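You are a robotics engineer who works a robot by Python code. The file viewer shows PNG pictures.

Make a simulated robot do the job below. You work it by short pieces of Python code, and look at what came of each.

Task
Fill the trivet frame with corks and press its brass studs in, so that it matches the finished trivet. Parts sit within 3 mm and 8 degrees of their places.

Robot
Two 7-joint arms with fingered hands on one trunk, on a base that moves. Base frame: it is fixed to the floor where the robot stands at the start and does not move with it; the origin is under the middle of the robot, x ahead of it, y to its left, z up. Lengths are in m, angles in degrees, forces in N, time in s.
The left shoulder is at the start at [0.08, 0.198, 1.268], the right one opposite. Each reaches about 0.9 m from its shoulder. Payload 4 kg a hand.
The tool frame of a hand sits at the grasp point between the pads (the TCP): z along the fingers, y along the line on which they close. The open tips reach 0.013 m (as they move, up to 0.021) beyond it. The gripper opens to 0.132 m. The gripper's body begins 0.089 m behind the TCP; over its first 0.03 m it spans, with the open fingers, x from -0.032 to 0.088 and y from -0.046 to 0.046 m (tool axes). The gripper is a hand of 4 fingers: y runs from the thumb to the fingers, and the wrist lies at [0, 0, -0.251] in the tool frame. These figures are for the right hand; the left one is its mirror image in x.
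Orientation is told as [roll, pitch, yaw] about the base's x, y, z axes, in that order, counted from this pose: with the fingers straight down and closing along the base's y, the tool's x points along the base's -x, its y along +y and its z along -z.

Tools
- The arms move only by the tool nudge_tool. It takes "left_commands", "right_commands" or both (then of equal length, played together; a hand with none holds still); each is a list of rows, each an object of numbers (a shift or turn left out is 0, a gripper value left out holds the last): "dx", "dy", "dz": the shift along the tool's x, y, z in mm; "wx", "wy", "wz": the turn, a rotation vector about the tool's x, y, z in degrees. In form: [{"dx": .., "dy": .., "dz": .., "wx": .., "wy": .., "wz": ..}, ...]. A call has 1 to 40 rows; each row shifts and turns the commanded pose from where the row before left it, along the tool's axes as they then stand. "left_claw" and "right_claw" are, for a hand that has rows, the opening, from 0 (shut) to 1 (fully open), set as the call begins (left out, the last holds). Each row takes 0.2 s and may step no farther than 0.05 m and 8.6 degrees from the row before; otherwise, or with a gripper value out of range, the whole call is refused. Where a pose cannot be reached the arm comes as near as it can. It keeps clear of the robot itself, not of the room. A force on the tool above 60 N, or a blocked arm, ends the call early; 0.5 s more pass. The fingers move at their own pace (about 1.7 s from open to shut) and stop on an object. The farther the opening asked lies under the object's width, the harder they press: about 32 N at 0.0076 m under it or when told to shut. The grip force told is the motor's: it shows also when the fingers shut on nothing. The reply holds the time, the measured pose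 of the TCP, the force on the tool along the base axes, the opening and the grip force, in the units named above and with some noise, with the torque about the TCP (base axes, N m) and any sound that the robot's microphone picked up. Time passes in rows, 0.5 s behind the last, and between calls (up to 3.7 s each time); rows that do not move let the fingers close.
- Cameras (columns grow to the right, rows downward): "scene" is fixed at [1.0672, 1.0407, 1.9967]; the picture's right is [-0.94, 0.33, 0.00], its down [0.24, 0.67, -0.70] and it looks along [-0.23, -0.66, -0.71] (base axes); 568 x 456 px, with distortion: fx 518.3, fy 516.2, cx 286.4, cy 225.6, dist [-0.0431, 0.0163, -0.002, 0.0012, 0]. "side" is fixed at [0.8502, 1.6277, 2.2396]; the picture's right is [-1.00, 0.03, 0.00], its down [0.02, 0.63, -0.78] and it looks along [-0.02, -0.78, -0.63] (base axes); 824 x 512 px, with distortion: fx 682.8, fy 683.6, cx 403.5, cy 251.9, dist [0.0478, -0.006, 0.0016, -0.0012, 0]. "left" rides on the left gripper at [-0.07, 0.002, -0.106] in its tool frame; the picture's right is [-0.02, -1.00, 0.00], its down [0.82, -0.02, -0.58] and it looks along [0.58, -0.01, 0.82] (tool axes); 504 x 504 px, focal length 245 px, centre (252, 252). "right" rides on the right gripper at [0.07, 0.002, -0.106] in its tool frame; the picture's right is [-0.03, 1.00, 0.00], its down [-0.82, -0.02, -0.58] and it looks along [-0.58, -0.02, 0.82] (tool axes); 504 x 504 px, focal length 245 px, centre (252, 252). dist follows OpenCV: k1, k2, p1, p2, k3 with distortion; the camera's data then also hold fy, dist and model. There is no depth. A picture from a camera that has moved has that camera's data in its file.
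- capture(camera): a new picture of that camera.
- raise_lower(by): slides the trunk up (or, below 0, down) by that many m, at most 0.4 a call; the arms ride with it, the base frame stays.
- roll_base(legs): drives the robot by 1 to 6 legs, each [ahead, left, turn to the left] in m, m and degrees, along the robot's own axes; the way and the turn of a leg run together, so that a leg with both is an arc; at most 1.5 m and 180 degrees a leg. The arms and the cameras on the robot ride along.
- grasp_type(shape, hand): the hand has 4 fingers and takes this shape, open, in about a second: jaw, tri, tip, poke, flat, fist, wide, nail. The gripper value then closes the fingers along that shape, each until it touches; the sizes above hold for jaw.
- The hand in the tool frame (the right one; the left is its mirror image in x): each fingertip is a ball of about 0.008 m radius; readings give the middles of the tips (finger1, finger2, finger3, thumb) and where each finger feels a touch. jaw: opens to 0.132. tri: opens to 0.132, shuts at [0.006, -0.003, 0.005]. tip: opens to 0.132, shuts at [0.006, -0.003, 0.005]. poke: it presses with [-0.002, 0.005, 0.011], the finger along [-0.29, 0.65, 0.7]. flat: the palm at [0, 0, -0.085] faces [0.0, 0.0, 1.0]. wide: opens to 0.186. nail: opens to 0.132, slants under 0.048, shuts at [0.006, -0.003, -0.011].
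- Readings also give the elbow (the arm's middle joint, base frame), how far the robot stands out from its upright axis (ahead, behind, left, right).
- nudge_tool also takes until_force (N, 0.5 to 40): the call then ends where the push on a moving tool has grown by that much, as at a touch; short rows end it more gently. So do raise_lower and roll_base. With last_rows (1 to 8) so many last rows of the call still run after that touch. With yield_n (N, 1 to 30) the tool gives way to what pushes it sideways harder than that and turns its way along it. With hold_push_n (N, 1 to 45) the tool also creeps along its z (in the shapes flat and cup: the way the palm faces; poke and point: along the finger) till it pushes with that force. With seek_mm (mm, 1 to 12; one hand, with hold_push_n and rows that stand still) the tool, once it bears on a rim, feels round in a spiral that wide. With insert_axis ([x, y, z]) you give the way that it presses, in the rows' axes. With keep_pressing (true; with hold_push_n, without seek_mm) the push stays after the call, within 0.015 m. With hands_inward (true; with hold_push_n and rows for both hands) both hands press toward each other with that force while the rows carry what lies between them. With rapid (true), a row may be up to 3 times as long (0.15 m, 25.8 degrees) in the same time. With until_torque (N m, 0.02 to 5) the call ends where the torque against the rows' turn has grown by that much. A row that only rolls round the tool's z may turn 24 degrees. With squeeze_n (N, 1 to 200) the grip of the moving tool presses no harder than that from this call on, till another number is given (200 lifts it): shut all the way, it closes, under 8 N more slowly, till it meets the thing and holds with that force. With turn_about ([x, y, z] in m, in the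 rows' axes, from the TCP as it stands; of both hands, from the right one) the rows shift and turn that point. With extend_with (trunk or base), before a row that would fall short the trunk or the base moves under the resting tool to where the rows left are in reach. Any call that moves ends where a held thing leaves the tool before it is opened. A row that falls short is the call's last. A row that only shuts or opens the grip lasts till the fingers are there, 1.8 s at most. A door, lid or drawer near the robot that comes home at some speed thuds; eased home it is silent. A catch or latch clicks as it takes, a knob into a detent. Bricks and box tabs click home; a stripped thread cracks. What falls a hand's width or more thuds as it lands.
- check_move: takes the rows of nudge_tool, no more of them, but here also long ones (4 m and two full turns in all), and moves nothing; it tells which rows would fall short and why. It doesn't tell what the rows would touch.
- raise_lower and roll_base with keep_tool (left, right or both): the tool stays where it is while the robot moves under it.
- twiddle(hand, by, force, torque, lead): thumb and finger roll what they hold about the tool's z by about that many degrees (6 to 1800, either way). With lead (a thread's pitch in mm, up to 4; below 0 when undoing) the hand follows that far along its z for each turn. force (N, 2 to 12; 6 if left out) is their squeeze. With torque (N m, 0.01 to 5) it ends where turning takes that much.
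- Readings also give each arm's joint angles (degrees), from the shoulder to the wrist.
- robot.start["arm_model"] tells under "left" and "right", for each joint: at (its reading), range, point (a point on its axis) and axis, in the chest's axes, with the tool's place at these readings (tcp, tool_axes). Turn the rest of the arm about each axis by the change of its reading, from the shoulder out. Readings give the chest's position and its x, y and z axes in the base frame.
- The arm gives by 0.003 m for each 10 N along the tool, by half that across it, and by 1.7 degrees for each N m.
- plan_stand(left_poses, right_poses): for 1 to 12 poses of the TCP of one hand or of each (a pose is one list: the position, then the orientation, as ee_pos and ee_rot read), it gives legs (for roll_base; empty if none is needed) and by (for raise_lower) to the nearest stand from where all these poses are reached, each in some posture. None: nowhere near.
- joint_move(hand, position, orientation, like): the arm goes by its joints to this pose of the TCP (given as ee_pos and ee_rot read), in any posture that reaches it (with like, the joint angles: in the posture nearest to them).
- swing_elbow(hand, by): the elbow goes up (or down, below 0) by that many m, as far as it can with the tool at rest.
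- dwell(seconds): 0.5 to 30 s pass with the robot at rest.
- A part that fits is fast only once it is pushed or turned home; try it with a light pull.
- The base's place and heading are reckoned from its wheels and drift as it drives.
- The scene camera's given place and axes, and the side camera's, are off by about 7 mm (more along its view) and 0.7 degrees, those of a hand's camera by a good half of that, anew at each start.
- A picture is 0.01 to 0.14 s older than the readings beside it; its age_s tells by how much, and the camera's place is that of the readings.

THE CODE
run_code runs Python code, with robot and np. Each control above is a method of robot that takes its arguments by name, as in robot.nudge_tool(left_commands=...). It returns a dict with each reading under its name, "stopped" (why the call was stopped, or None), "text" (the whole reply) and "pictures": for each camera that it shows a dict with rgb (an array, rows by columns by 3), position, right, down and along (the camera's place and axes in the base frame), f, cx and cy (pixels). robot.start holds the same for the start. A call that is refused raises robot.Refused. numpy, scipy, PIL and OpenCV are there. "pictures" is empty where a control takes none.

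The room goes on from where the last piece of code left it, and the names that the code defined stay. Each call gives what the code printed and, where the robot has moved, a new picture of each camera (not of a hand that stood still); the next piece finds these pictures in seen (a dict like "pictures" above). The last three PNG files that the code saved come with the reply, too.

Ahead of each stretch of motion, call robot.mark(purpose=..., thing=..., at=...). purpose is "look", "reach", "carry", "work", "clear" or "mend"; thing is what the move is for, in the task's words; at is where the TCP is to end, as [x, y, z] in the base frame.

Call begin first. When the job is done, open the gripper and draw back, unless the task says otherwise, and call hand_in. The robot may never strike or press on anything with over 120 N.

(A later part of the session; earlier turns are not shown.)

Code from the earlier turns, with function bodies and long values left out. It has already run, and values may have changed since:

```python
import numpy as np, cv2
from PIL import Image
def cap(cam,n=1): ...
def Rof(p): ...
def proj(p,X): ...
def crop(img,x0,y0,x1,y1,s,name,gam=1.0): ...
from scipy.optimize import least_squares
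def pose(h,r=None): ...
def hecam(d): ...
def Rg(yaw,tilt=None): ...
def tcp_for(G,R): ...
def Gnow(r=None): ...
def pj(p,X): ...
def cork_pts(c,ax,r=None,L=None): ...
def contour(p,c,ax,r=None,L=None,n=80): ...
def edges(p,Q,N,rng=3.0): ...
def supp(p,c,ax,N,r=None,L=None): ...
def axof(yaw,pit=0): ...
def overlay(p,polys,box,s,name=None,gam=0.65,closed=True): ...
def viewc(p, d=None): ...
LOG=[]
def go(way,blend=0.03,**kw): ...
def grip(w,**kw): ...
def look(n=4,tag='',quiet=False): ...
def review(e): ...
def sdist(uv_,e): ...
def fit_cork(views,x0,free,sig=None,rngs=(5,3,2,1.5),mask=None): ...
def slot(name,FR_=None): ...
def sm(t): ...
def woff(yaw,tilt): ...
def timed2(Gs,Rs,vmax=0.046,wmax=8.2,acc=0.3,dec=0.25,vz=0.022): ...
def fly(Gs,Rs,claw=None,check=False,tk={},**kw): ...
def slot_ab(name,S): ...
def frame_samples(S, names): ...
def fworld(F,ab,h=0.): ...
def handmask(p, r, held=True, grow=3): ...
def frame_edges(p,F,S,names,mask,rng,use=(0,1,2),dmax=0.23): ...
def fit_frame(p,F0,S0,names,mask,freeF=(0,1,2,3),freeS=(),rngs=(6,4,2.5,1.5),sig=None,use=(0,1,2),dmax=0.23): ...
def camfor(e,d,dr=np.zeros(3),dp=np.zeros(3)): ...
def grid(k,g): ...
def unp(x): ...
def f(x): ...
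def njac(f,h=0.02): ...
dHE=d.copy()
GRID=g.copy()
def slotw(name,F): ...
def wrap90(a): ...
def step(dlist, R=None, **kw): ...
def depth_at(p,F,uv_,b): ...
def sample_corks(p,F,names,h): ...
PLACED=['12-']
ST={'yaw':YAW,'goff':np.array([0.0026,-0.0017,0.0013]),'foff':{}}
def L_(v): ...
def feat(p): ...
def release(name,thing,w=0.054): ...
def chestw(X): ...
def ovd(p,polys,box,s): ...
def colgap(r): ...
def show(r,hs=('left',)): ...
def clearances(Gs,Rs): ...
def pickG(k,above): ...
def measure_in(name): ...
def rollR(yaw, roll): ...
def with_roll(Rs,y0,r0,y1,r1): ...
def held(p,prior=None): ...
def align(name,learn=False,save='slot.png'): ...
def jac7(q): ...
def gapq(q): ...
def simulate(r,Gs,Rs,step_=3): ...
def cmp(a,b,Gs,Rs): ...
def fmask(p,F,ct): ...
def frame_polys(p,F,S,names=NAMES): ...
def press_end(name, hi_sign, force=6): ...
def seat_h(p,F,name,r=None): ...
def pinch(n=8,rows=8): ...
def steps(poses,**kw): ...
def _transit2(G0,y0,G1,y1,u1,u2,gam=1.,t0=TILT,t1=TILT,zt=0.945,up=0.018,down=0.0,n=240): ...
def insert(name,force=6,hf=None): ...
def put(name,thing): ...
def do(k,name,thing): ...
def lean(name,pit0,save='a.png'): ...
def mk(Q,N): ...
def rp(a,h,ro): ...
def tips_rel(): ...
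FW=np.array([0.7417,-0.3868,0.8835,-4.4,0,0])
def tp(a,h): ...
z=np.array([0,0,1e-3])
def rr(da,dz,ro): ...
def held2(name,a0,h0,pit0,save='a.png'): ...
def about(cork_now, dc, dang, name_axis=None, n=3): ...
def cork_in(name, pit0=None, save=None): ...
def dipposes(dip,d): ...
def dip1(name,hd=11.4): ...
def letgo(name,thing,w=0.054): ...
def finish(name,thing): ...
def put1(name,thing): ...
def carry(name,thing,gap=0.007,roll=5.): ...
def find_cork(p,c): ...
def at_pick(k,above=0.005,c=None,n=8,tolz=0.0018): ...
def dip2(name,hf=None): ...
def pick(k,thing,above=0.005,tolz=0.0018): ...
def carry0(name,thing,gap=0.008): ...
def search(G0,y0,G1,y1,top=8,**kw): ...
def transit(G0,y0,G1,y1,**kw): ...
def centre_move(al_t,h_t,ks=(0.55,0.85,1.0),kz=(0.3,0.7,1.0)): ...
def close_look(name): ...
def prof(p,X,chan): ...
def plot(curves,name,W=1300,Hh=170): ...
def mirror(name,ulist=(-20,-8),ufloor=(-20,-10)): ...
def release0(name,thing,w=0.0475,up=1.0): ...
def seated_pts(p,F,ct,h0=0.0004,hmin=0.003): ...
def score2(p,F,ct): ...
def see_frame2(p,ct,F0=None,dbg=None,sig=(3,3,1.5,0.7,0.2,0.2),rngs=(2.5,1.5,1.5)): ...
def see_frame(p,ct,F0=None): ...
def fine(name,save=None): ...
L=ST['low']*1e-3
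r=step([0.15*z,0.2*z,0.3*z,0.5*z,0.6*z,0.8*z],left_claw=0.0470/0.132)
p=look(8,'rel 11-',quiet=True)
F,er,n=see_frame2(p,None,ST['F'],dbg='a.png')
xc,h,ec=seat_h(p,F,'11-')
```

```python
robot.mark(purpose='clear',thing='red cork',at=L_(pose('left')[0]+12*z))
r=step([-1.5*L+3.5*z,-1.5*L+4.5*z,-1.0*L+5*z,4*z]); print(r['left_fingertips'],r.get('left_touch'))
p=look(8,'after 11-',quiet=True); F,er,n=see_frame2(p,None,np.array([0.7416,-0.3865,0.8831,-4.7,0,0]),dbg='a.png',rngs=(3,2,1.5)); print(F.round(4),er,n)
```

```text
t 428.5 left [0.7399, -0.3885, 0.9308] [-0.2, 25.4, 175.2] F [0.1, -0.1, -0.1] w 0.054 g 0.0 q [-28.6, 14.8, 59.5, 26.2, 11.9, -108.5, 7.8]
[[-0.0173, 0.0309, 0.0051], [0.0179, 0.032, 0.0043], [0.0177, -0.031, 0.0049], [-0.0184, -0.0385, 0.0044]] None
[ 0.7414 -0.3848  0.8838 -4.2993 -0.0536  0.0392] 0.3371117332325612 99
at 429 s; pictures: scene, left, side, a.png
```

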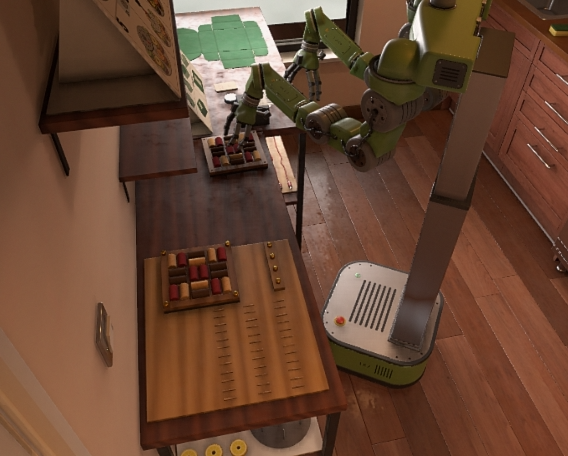

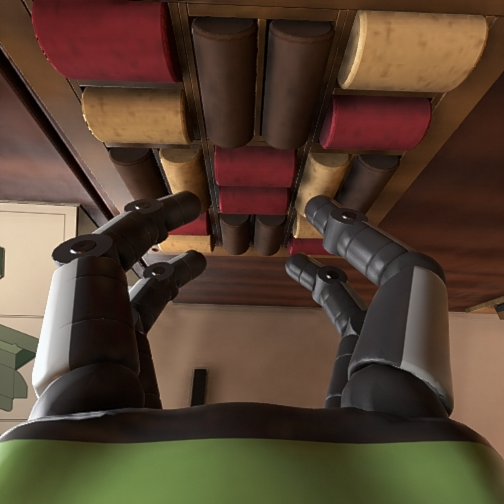

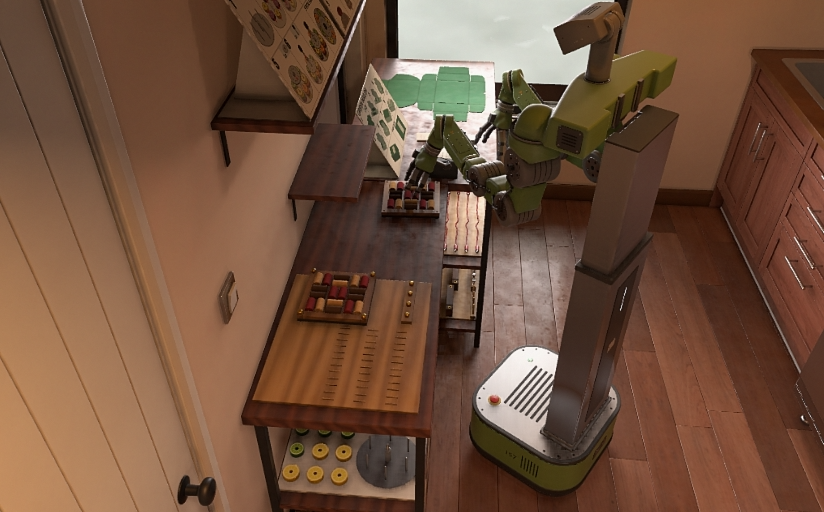

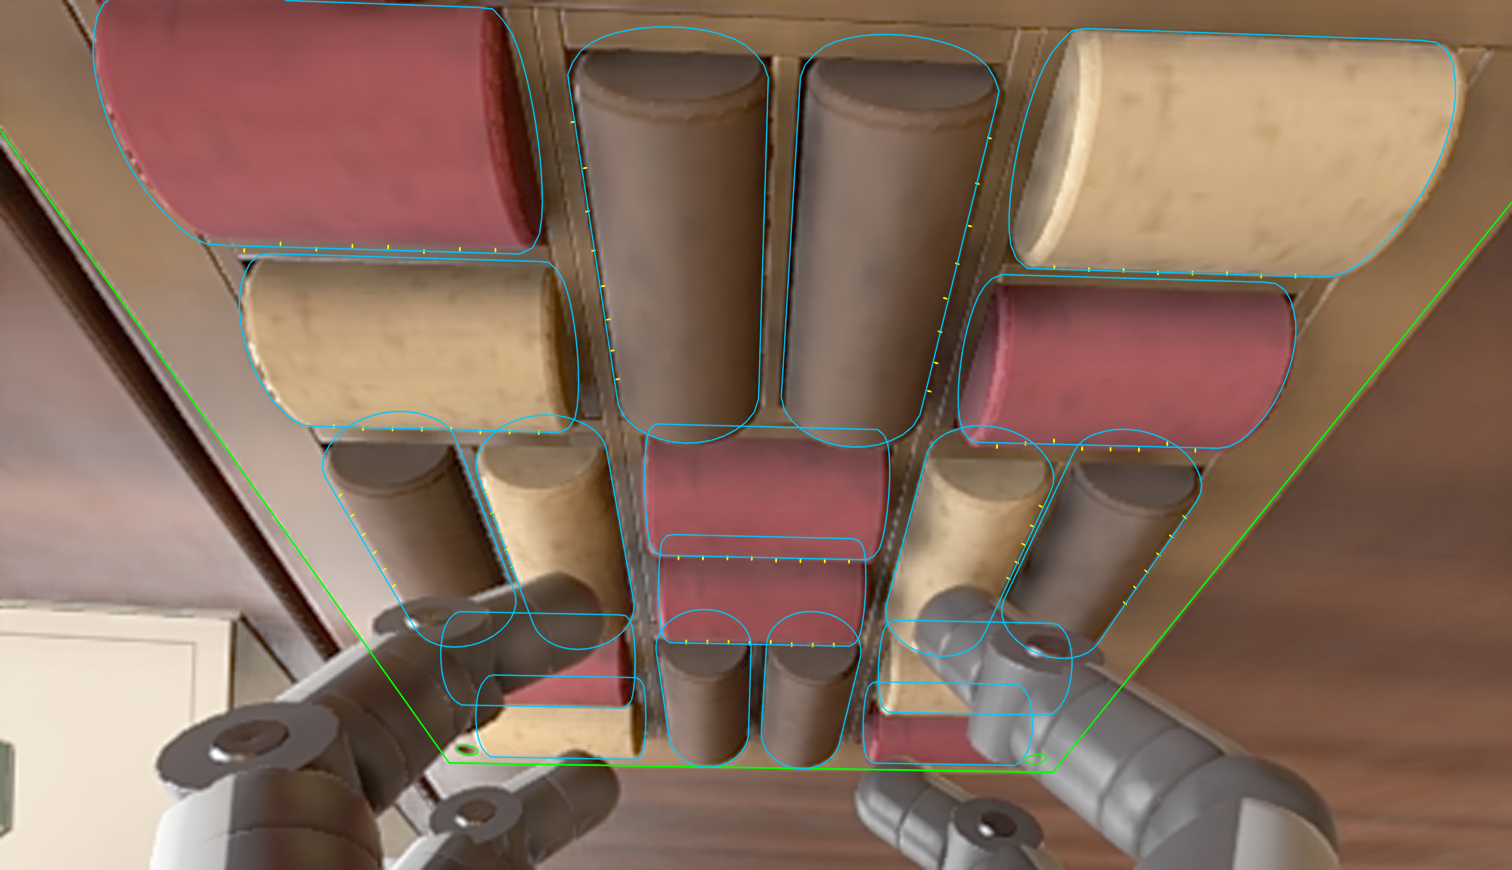

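```python
FW[:4]=[0.7414,-0.3850,0.8836,-4.4]
TS=np.array([[0.762,0.083,0.89],[0.768,0.126,0.89],[0.774,0.171,0.89],[0.781,0.216,0.89]])
for i,e in enumerate(LOG):
    p=e['p']; dep=(TS-p['position'])@p['along']; q=pj(p,TS); ok=(dep>0.03)&(q.min(1)>0)&(q.max(1)<504)&(q[:,1]<400)
    if ok.any(): print(i,e['tag'],e['r']['time'],np.linalg.norm(TS-p['position'],axis=1).round(2),q.round(0).tolist())
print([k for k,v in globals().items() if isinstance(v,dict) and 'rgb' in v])
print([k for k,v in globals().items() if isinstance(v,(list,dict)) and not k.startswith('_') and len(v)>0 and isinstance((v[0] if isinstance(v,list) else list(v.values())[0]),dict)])
ps=cap('side',16); pc=cap('scene',16)
c=proj(ps,[TS.mean(0)])[0]; crop(ps['f32'],int(c[0]-125),int(c[1]-40),int(c[0]+25),int(c[1]+35),10,'a.png',gam=0.6)
c=proj(pc,[TS.mean(0)])[0]; crop(pc['f32'],int(c[0]-120),int(c[1]-35),int(c[0]+25),int(c[1]+55),10,'b.png',gam=0.6)
```

```text
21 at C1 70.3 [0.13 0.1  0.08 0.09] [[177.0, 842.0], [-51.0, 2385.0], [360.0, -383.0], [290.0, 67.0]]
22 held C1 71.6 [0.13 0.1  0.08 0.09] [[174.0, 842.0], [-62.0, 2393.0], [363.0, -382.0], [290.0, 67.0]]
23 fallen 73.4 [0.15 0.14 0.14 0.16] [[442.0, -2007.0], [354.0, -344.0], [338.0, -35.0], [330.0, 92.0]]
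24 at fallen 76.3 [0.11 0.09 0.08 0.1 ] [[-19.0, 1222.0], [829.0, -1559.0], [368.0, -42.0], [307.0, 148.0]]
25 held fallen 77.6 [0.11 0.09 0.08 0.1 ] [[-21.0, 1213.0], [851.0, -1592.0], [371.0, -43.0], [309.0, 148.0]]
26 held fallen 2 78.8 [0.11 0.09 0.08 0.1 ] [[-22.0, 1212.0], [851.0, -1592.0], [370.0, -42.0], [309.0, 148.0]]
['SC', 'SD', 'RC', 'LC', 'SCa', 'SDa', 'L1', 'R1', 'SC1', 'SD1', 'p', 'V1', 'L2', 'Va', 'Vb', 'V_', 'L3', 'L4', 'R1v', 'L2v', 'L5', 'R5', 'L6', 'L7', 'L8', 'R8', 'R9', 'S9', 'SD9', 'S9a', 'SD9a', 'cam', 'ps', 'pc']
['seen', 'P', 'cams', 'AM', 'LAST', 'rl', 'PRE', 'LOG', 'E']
at 429 s; pictures: a.png, b.png
```

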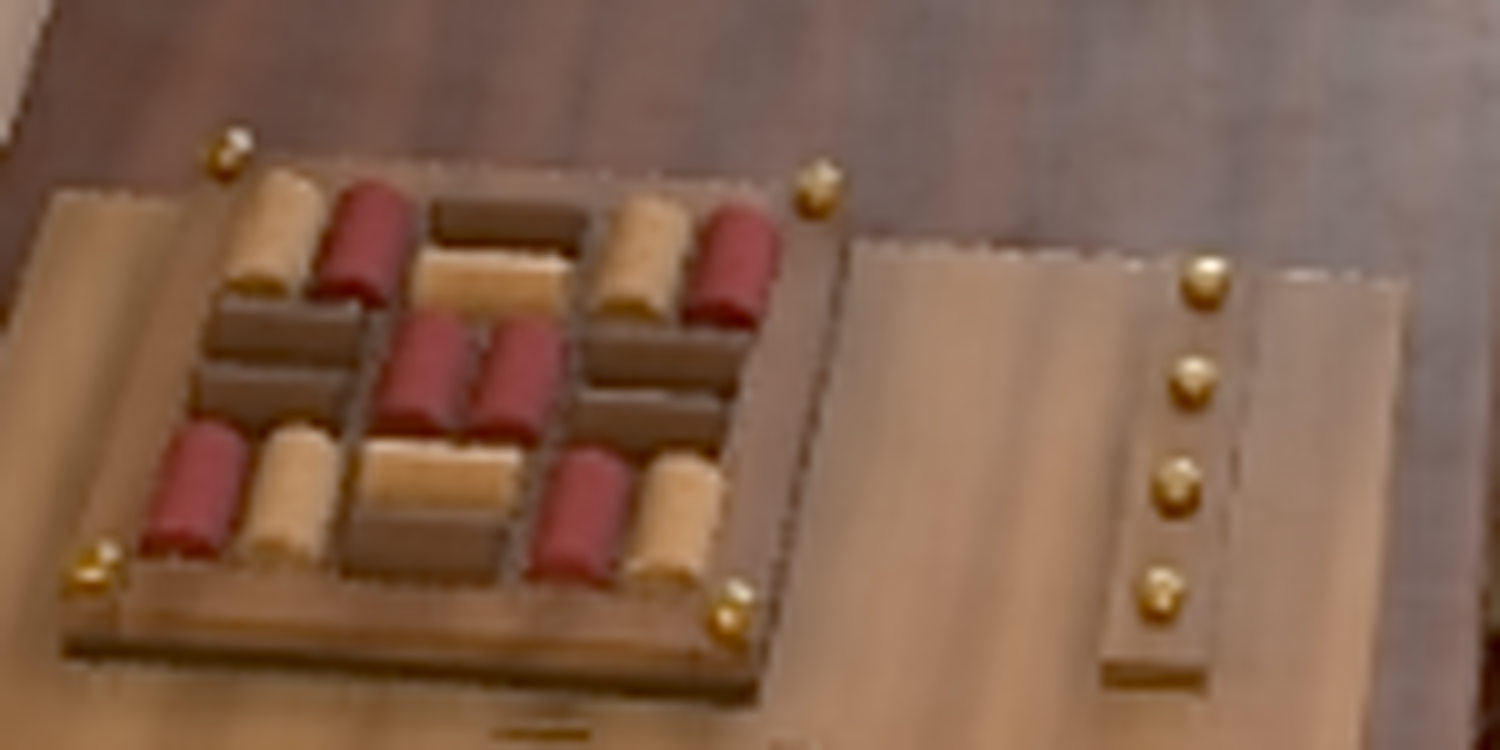

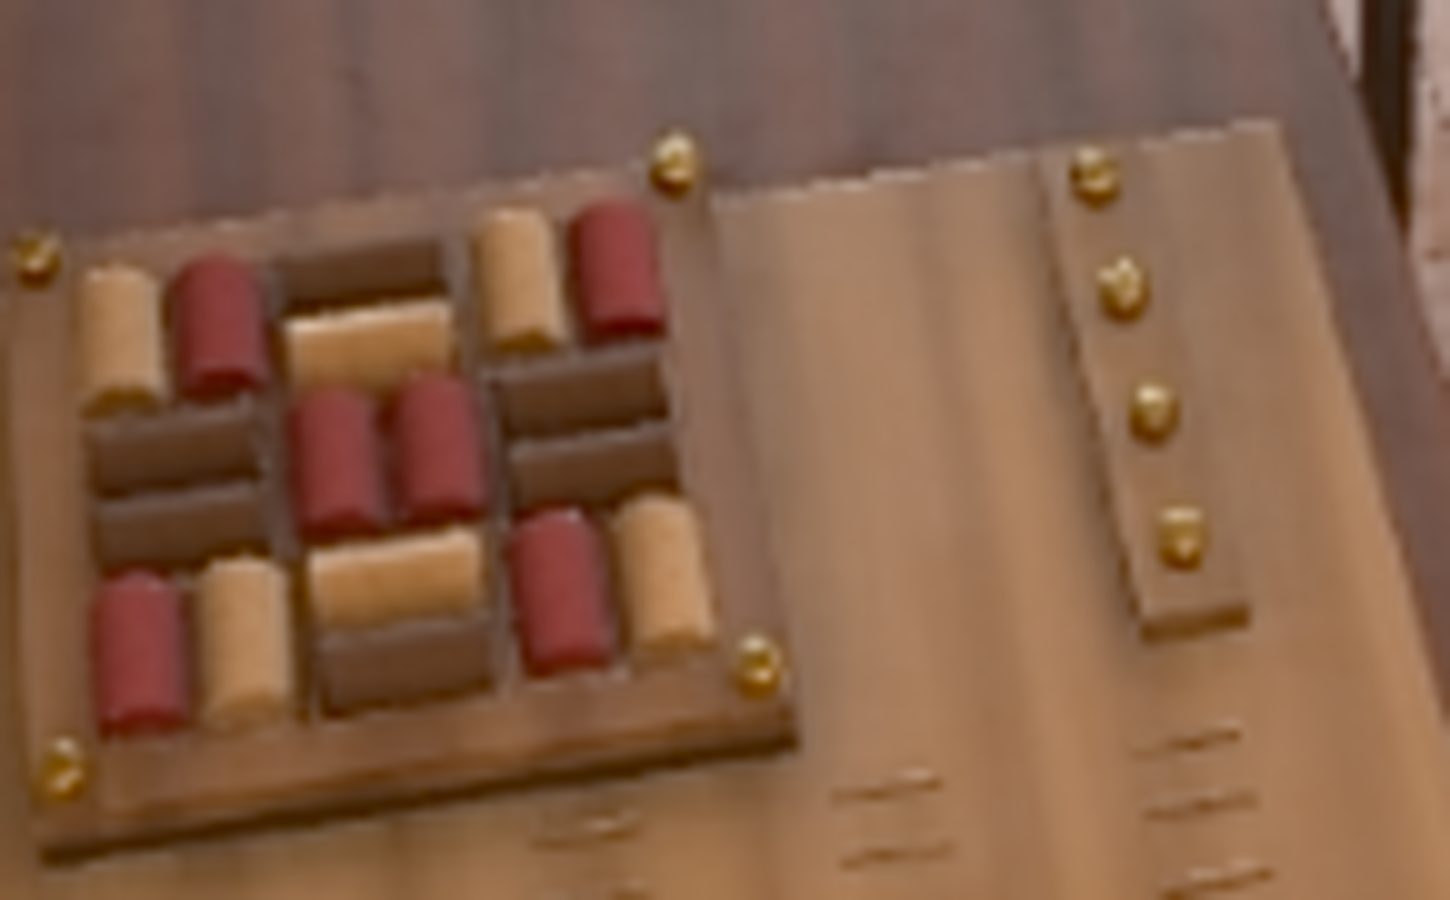

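```python
ims=[]
for i,box in((21,(230,10,350,130)),(23,(270,30,390,150)),(24,(247,85,367,205))):
    p=LOG[i]['p']; ims.append(overlay(p,[],box,5,gam=0.65)); print(i,p['position'].round(4),p['along'].round(3),LOG[i]['r']['robot x, y, heading'] if 'robot x, y, heading' in LOG[i]['r'] else '')
Image.fromarray(np.hstack(ims)).save('a.png')
Image.fromarray(np.hstack([overlay(LOG[i]['p'],[],(0,0,504,504),1.5,gam=0.7) for i in(21,23)])).save('b.png')
for k in['L1','L2','L3','L4','L5','L6','L7','L8','V1','Va','Vb','V_']:
    p=globals()[k]; dep=(TS-p['position'])@p['along']; print(k,np.round(p['position'],3),dep.round(2),proj(p,TS).round(0).tolist())
```

```text
21 [0.7873 0.1812 0.9681] [ 0.099  0.864 -0.494] [0.2593, 0.0122, -41.2]
23 [0.7944 0.1353 1.0281] [ 0.308  0.811 -0.497] [0.2593, 0.0121, -41.2]
24 [0.7963 0.1553 0.9679] [ 0.071  0.866 -0.496] [0.2593, 0.0122, -41.2]
L1 [0.867 0.135 1.069] [0.11 0.13 0.16 0.19] [[472.0, -93.0], [429.0, 35.0], [399.0, 127.0], [376.0, 193.0]]
L2 [0.863 0.175 0.999] [-0.04  0.    0.04  0.08] [[-378.0, 1249.0], [10885.0, -14266.0], [780.0, -343.0], [516.0, 15.0]]
L3 [0.865 0.175 0.966] [-0.05 -0.01  0.03  0.07] [[-195.0, 798.0], [-1365.0, 1895.0], [1129.0, -440.0], [585.0, 65.0]]
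L4 [0.864 0.176 0.967] [-0.05 -0.01  0.03  0.07] [[-200.0, 819.0], [-1452.0, 2025.0], [1104.0, -434.0], [582.0, 64.0]]
L5 [ 0.755 -0.238  1.012] [-0.22 -0.26 -0.3  -0.33] [[263.0, 549.0], [258.0, 526.0], [255.0, 508.0], [251.0, 494.0]]
L6 [ 0.752 -0.248  0.982] [-0.24 -0.28 -0.32 -0.36] [[263.0, 498.0], [258.0, 483.0], [255.0, 472.0], [252.0, 463.0]]
L7 [ 0.752 -0.249  0.973] [-0.25 -0.28 -0.32 -0.36] [[262.0, 487.0], [257.0, 475.0], [254.0, 465.0], [251.0, 457.0]]
L8 [ 0.751 -0.249  0.974] [-0.25 -0.28 -0.32 -0.36] [[261.0, 488.0], [257.0, 476.0], [254.0, 465.0], [251.0, 457.0]]
V1 [0.868 0.134 1.072] [0.11 0.14 0.16 0.19] [[465.0, -84.0], [424.0, 39.0], [394.0, 128.0], [372.0, 192.0]]
Va [0.863 0.172 1.002] [-0.03  0.01  0.05  0.09] [[-517.0, 1451.0], [3177.0, -3695.0], [724.0, -277.0], [502.0, 29.0]]
Vb [0.863 0.172 1.002] [-0.03  0.01  0.05  0.09] [[-517.0, 1451.0], [3177.0, -3695.0], [724.0, -277.0], [502.0, 29.0]]
V_ [0.864 0.176 0.967] [-0.05 -0.01  0.03  0.07] [[-200.0, 819.0], [-1452.0, 2025.0], [1104.0, -434.0], [582.0, 64.0]]
at 429 s; pictures: a.png, b.png
```

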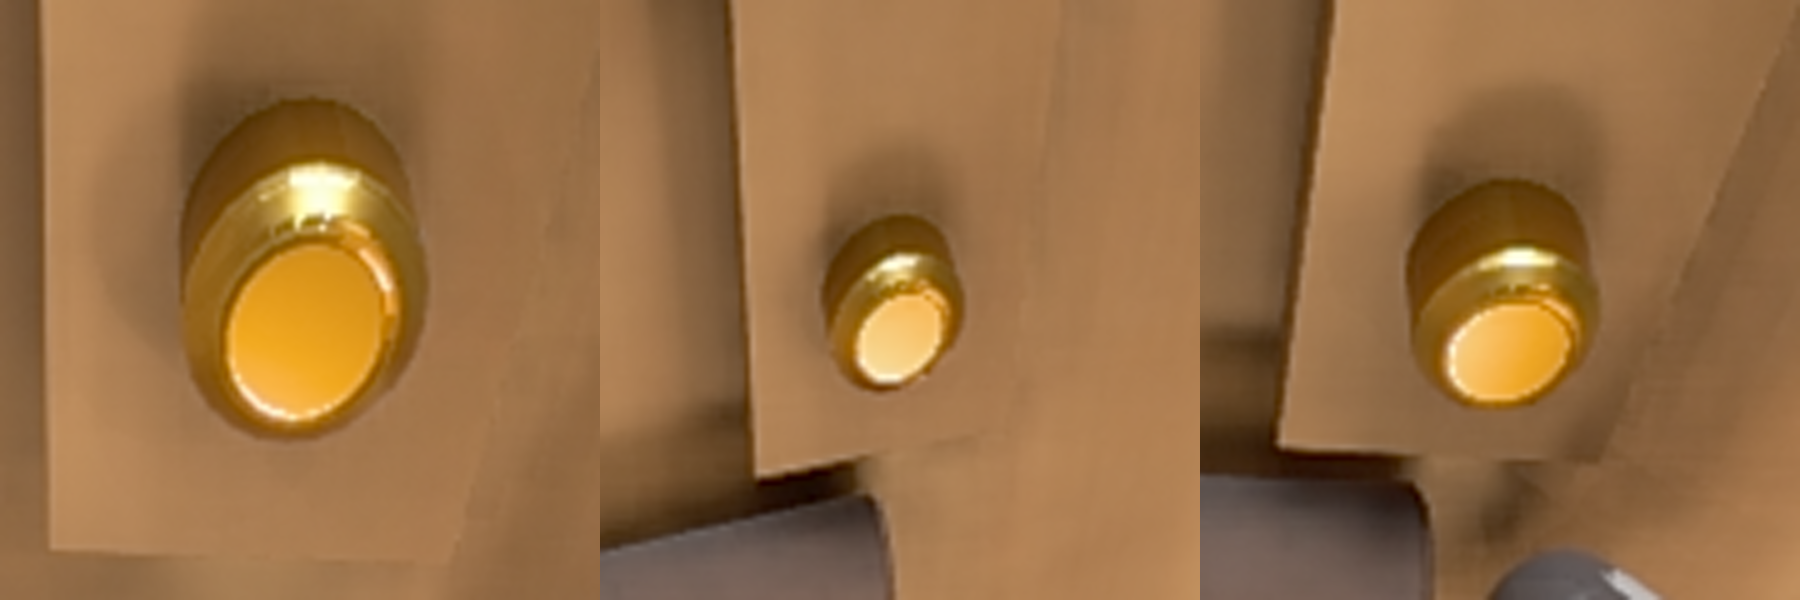

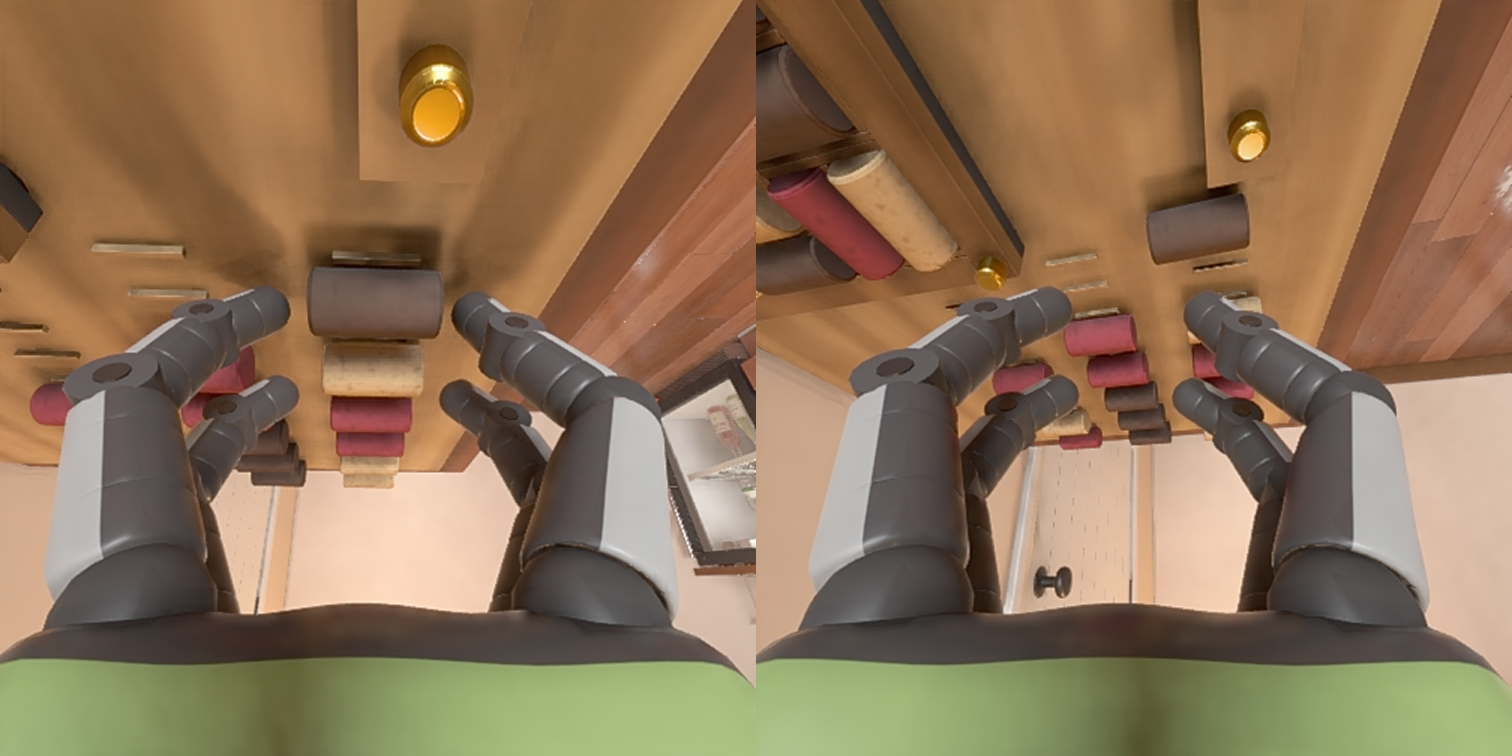

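```python
def circ(c,r,n=48,ax=None):
    t=np.linspace(0,2*np.pi,n,endpoint=False)
    if ax is None: e1,e2=np.array([1.,0,0]),np.array([0,1.,0])
    else: e1=np.cross([0,1.,0],ax); e1/=np.linalg.norm(e1); e2=np.cross(ax,e1)
    return c+r*(np.cos(t)[:,None]*e1+np.sin(t)[:,None]*e2)
def hull_of(p,X,n=60):
    uv_=pj(p,X); h=cv2.convexHull(uv_.astype(np.float32),returnPoints=False)[:,0]; P_=uv_[h]; P_=np.vstack([P_,P_[:1]])
    s=np.r_[0,np.cumsum(np.linalg.norm(np.diff(P_,axis=0),axis=1))]; t=np.linspace(0,s[-1],n,endpoint=False)
    f=lambda t:np.c_[np.interp(t%s[-1],s,P_[:,0]),np.interp(t%s[-1],s,P_[:,1])]
    Q=f(t); T=f(t+1)-f(t-1); N=np.c_[T[:,1],-T[:,0]]; N/=np.linalg.norm(N,axis=1,keepdims=True); N*=np.sign(((Q-Q.mean(0))*N).sum(1))[:,None]
    return Q,N
def head_pts(c,D,ax=None):
    a=np.array([0,0,1.]) if ax is None else ax
    return np.vstack([circ(c-a*D[3],D[0],ax=ax),circ(c-a*D[2],D[0],ax=ax),circ(c,D[1],ax=ax)])
# c = middle of the top face; D = head radius, top radius, bevel height, head height
obs={21:((306,333),(230,10)),23:((900-600,336),(270,30)),24:((1508-1200,353),(247,85))}
def lines_meet(ps,qs):
    A=np.zeros((3,3));b=np.zeros(3)
    for p,q in zip(ps,qs):
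        d=Rof(p).T@np.array([(q[0]-p['cx'])/p['f'],(q[1]-p['cy'])/p['f'],1]); d/=np.linalg.norm(d); M=np.eye(3)-np.outer(d,d); A+=M; b+=M@p['position']
    return np.linalg.solve(A,b)
PS=[LOG[i]['p'] for i in obs]; un=lambda q,o:(np.array(q)+.5)/5-.5+o
c=lines_meet(PS,[un(*obs[i]) for i in obs]); print('top',c.round(4))
corner=lines_meet(PS,[un((50,548),obs[21][1]),un((757-600,477),obs[23][1]),un((1279-1200,444),obs[24][1])]); c2_=lines_meet([PS[0],PS[2]],[un((450,562),obs[21][1]),un((1600-1200,462),obs[24][1])]); print('strip corners',corner.round(4),c2_.round(4))
D=np.array([0.007,0.005,0.002,0.011]); off=np.zeros((3,3))
for rng in(4,3,2,1.5,1.5):
    E_=[]
    for p,o in zip(PS,off):
        Q,N=hull_of(p,head_pts(c+o,D)); e,g=edges(p,Q,N,rng); Q2,N2=hull_of(p,circ(c+o,D[1]),30); e2,g2=edges(p,Q2,N2,rng); E_.append((e,np.minimum(g/.06,1),e2))
    def f(d):
        out=[]
        for k,(p,(e,w,e2)) in enumerate(zip(PS,E_)):
            cc=c+d[:3]*1e-3+off[k]+d[7+3*k:10+3*k]*1e-3; DD=D+d[3:7]*1e-3; out+=[w*sdist(pj(p,head_pts(cc,DD)),e),0.5*sdist(pj(p,circ(cc,DD[1])),e2),(off[k]*1e3+d[7+3*k:10+3*k])/0.5]
        return np.concatenate(out)
    s=least_squares(f,np.zeros(16),loss='soft_l1',f_scale=0.3,diff_step=None,x_scale=1.0,jac=lambda d:np.array([(f(d+0.02*np.eye(16)[i])-f(d))/0.02 for i in range(16)]).T,max_nfev=15)
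    c=c+s.x[:3]*1e-3; D=D+s.x[3:7]*1e-3; off=off+s.x[7:].reshape(3,3)*1e-3
print(c.round(4),(D*1e3).round(2),(off*1e3).round(1),np.median(np.abs(s.fun)),'mat/cork z',GRID[2])
Image.fromarray(np.hstack([overlay(p,[pj(p,circ(c+o-[0,0,h],r)) for h,r in((0,D[1]),(D[2],D[0]),(D[3],D[0]))],(*obs[i][1],obs[i][1][0]+120,obs[i][1][1]+120),5,gam=0.65) for p,o,i in zip(PS,off,obs)])).save('a.png')
```

```text
top [0.7812 0.2163 0.8936]
strip corners [0.7985 0.2345 0.8818] [0.7692 0.2377 0.883 ]
[0.7808 0.2178 0.8914] [ 7.02  4.43  6.14 10.42] [[-0.  -0.  -0.1]
 [ 0.8 -0.2 -0. ]
 [-0.3  0.4  0.1]] 0.14274151358327458 mat/cork z 0.8804076357429855
at 429 s; pictures: a.png
```

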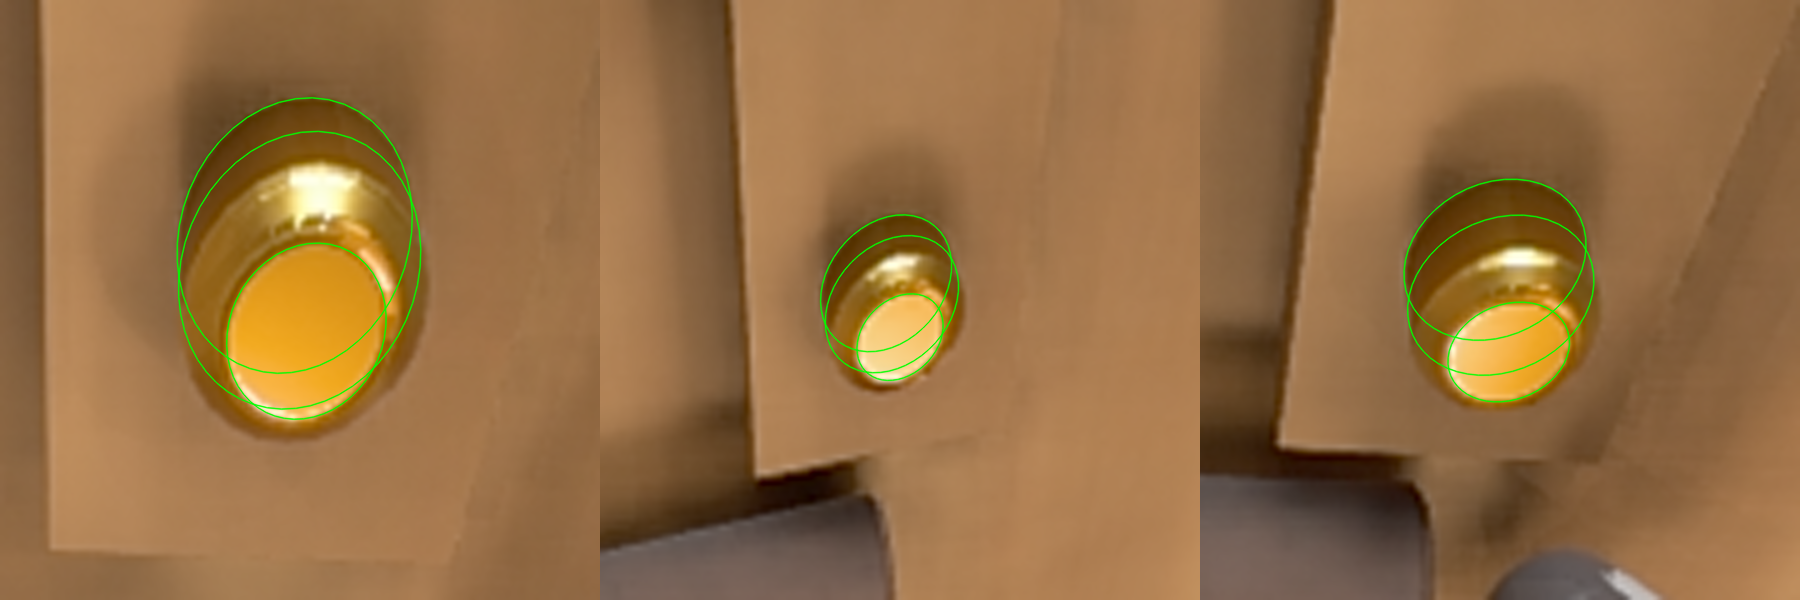

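```python
sil={21:[(310,98),(360,112),(400,170),(418,225),(429,285),(415,345),(375,408),(330,433),(290,438),(240,422),(200,380),(184,320),(182,260),(195,195),(235,130),(270,105)],
23:[(x-600,y) for x,y in[(902,214),(940,235),(955,270),(965,300),(952,345),(920,380),(885,391),(845,372),(827,335),(823,295),(835,255),(868,223)]],
24:[(x-1200,y) for x,y in[(1510,179),(1560,195),(1588,240),(1600,310),(1580,370),(1540,400),(1495,409),(1445,393),(1413,345),(1406,270),(1425,220),(1465,188)]]}
bev={21:[(320,162),(270,175),(215,235),(375,178),(410,222)],23:[(305,253),(270,265)],24:[(320,247),(260,262)]}
c=np.array([0.7812,0.2163,0.8930]); D=np.array([0.0066,0.0044,0.0026,0.0105]); off=np.zeros((3,3))
for rng in(2,1.5,1.2):
    E_=[]
    for p,o,i in zip(PS,off,obs):
        e=np.array([un(q,obs[i][1]) for q in sil[i]])
        if rng<2: Q,N=hull_of(p,head_pts(c+o,D),40); e,g=edges(p,Q,N,0.8)
        Q2,N2=hull_of(p,circ(c+o,D[1]),30); e2,g2=edges(p,Q2,N2,rng+1); E_.append((e,np.array([un(q,obs[i][1]) for q in bev[i]]),e2))
    def f(d):
        out=[]
        for k,(p,(e,eb,e2)) in enumerate(zip(PS,E_)):
            cc=c+d[:3]*1e-3+off[k]+d[7+3*k:10+3*k]*1e-3; DD=D+d[3:7]*1e-3; out+=[sdist(pj(p,head_pts(cc,DD)),e),0.5*sdist(pj(p,circ(cc,DD[1])),e2),sdist(pj(p,circ(cc-[0,0,DD[2]],DD[0])),eb),(off[k]*1e3+d[7+3*k:10+3*k])/0.7]
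        return np.concatenate(out)
    s=least_squares(f,np.zeros(16),loss='soft_l1',f_scale=0.3,jac=lambda d:np.array([(f(d+0.02*np.eye(16)[i])-f(d))/0.02 for i in range(16)]).T,max_nfev=15)
    c=c+s.x[:3]*1e-3; D=D+s.x[3:7]*1e-3; off=off+s.x[7:].reshape(3,3)*1e-3
print(c.round(4),(D*1e3).round(2),(off*1e3).round(1),np.median(np.abs(s.fun)))
Image.fromarray(np.hstack([overlay(p,[pj(p,circ(c+o-[0,0,h],r)) for h,r in((0,D[1]),(D[2],D[0]),(D[3],D[0]))],(*obs[i][1],obs[i][1][0]+120,obs[i][1][1]+120),5,gam=0.65) for p,o,i in zip(PS,off,obs)])).save('a.png')
STUD=D.copy(); T4=c.copy()
ims=[overlay(LOG[23]['p'],[],(120,145,190,215),8,gam=0.6)]
for k in('L1','L2','L3'):
    p=globals()[k]
    if 'f32' not in p: p['f32']=p['rgb'].astype(float)
Image.fromarray(np.hstack([overlay(globals()[k],[],(0,0,504,504),1.2,gam=0.7) for k in('L1','L2')])).save('c.png'); Image.fromarray(ims[0]).save('b.png')
```

```text
[0.7809 0.2174 0.892 ] [ 6.93  4.4   2.57 10.44] [[-0.  -0.   0.2]
 [ 0.7 -0.2 -0. ]
 [-0.3  0.3 -0.1]] 0.13298734458917494
at 429 s; pictures: a.png, c.png, b.png
```

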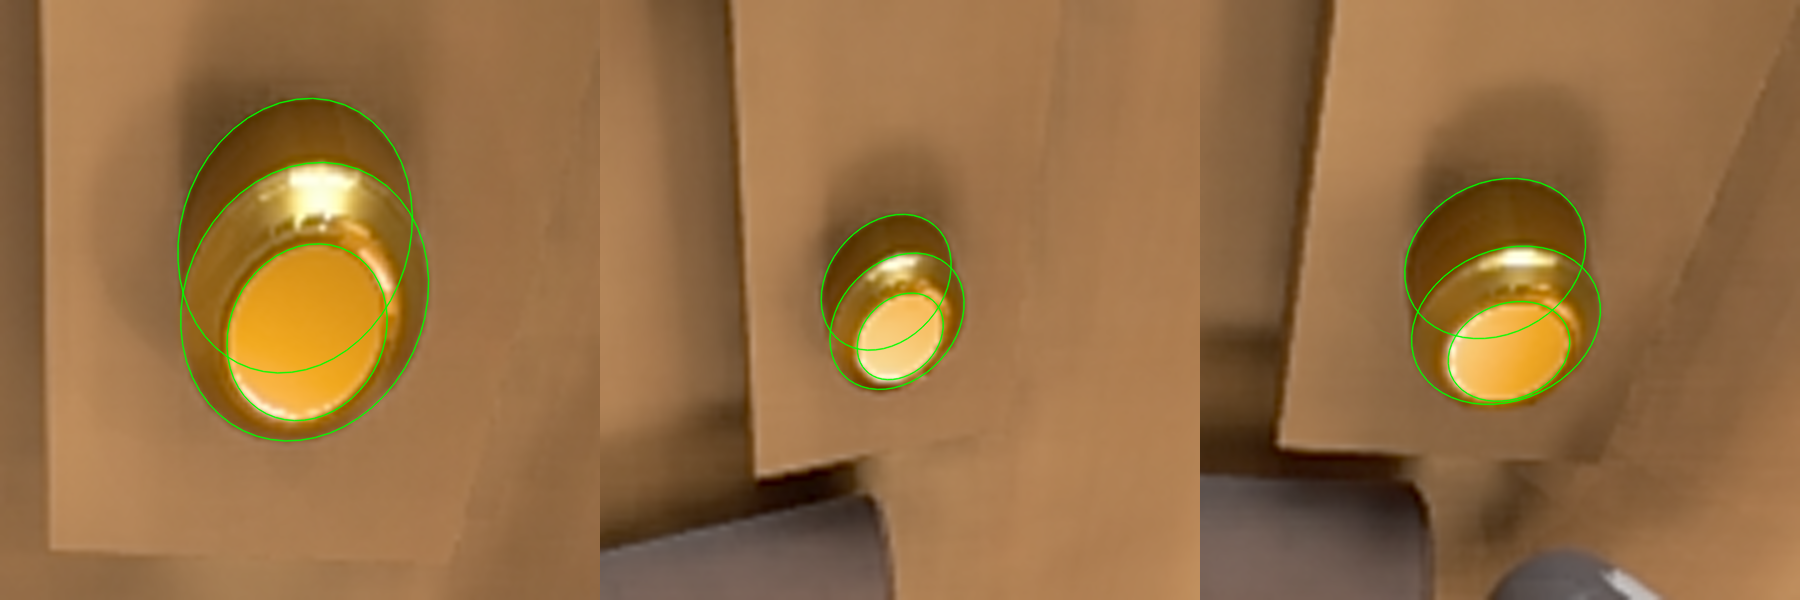

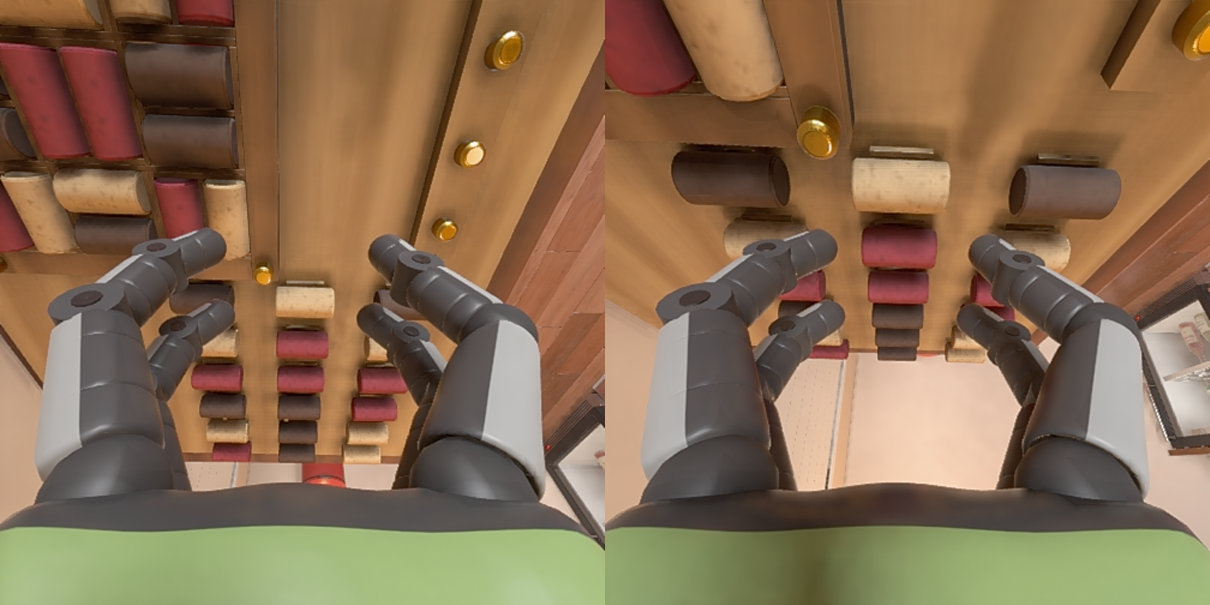

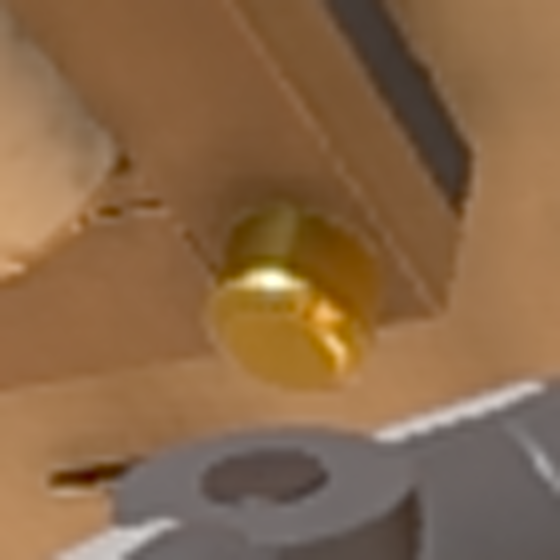

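```python
cH=hecam(dHE)
def tool_ray(q):
    d=Rof(cH).T@np.array([(q[0]-251.5)/cH['f'],(q[1]-251.5)/cH['f'],1]); return cH['position'],d
def on_x(q,x): o,d=tool_ray(q); return o+d*(x-o[0])/d[0]
print({k:(np.round(v,4) if k!='rgb' else 0) for k,v in cH.items() if k in('position','right','down','along','f')})
a=[e for e in LOG if e['tag']=='held A6'][-1]; b=[e for e in LOG if e['tag']=='at A6'][-1]
Image.fromarray(np.vstack([overlay(e['p'],[],(40,170,440,350),4,gam=0.55) for e in(a,b)])).save('a.png')
print(a['r']['left_fingertips'],b['r']['left_fingertips'])
pr=cap('right',6); Image.fromarray(pr['rgb']).resize((1008,1008),Image.BICUBIC).save('b.png')
```

```text
{'position': array([-0.0728,  0.0005, -0.1097]), 'right': array([-0.0323, -0.9995, -0.0057]), 'down': array([ 0.8148, -0.023 , -0.5793]), 'along': array([ 0.5788, -0.0234,  0.8151]), 'f': np.float64(245.1)}
[[-0.0177, 0.0284, 0.0048], [0.0177, 0.0044, 0.0053], [0.0185, -0.0074, 0.0051], [-0.0185, -0.0302, 0.0054]] [[-0.0177, 0.0366, 0.0048], [0.0176, 0.0355, 0.0054], [0.018, -0.0364, 0.005], [-0.0193, -0.0361, 0.0044]]
at 429 s; pictures: a.png, b.png
```

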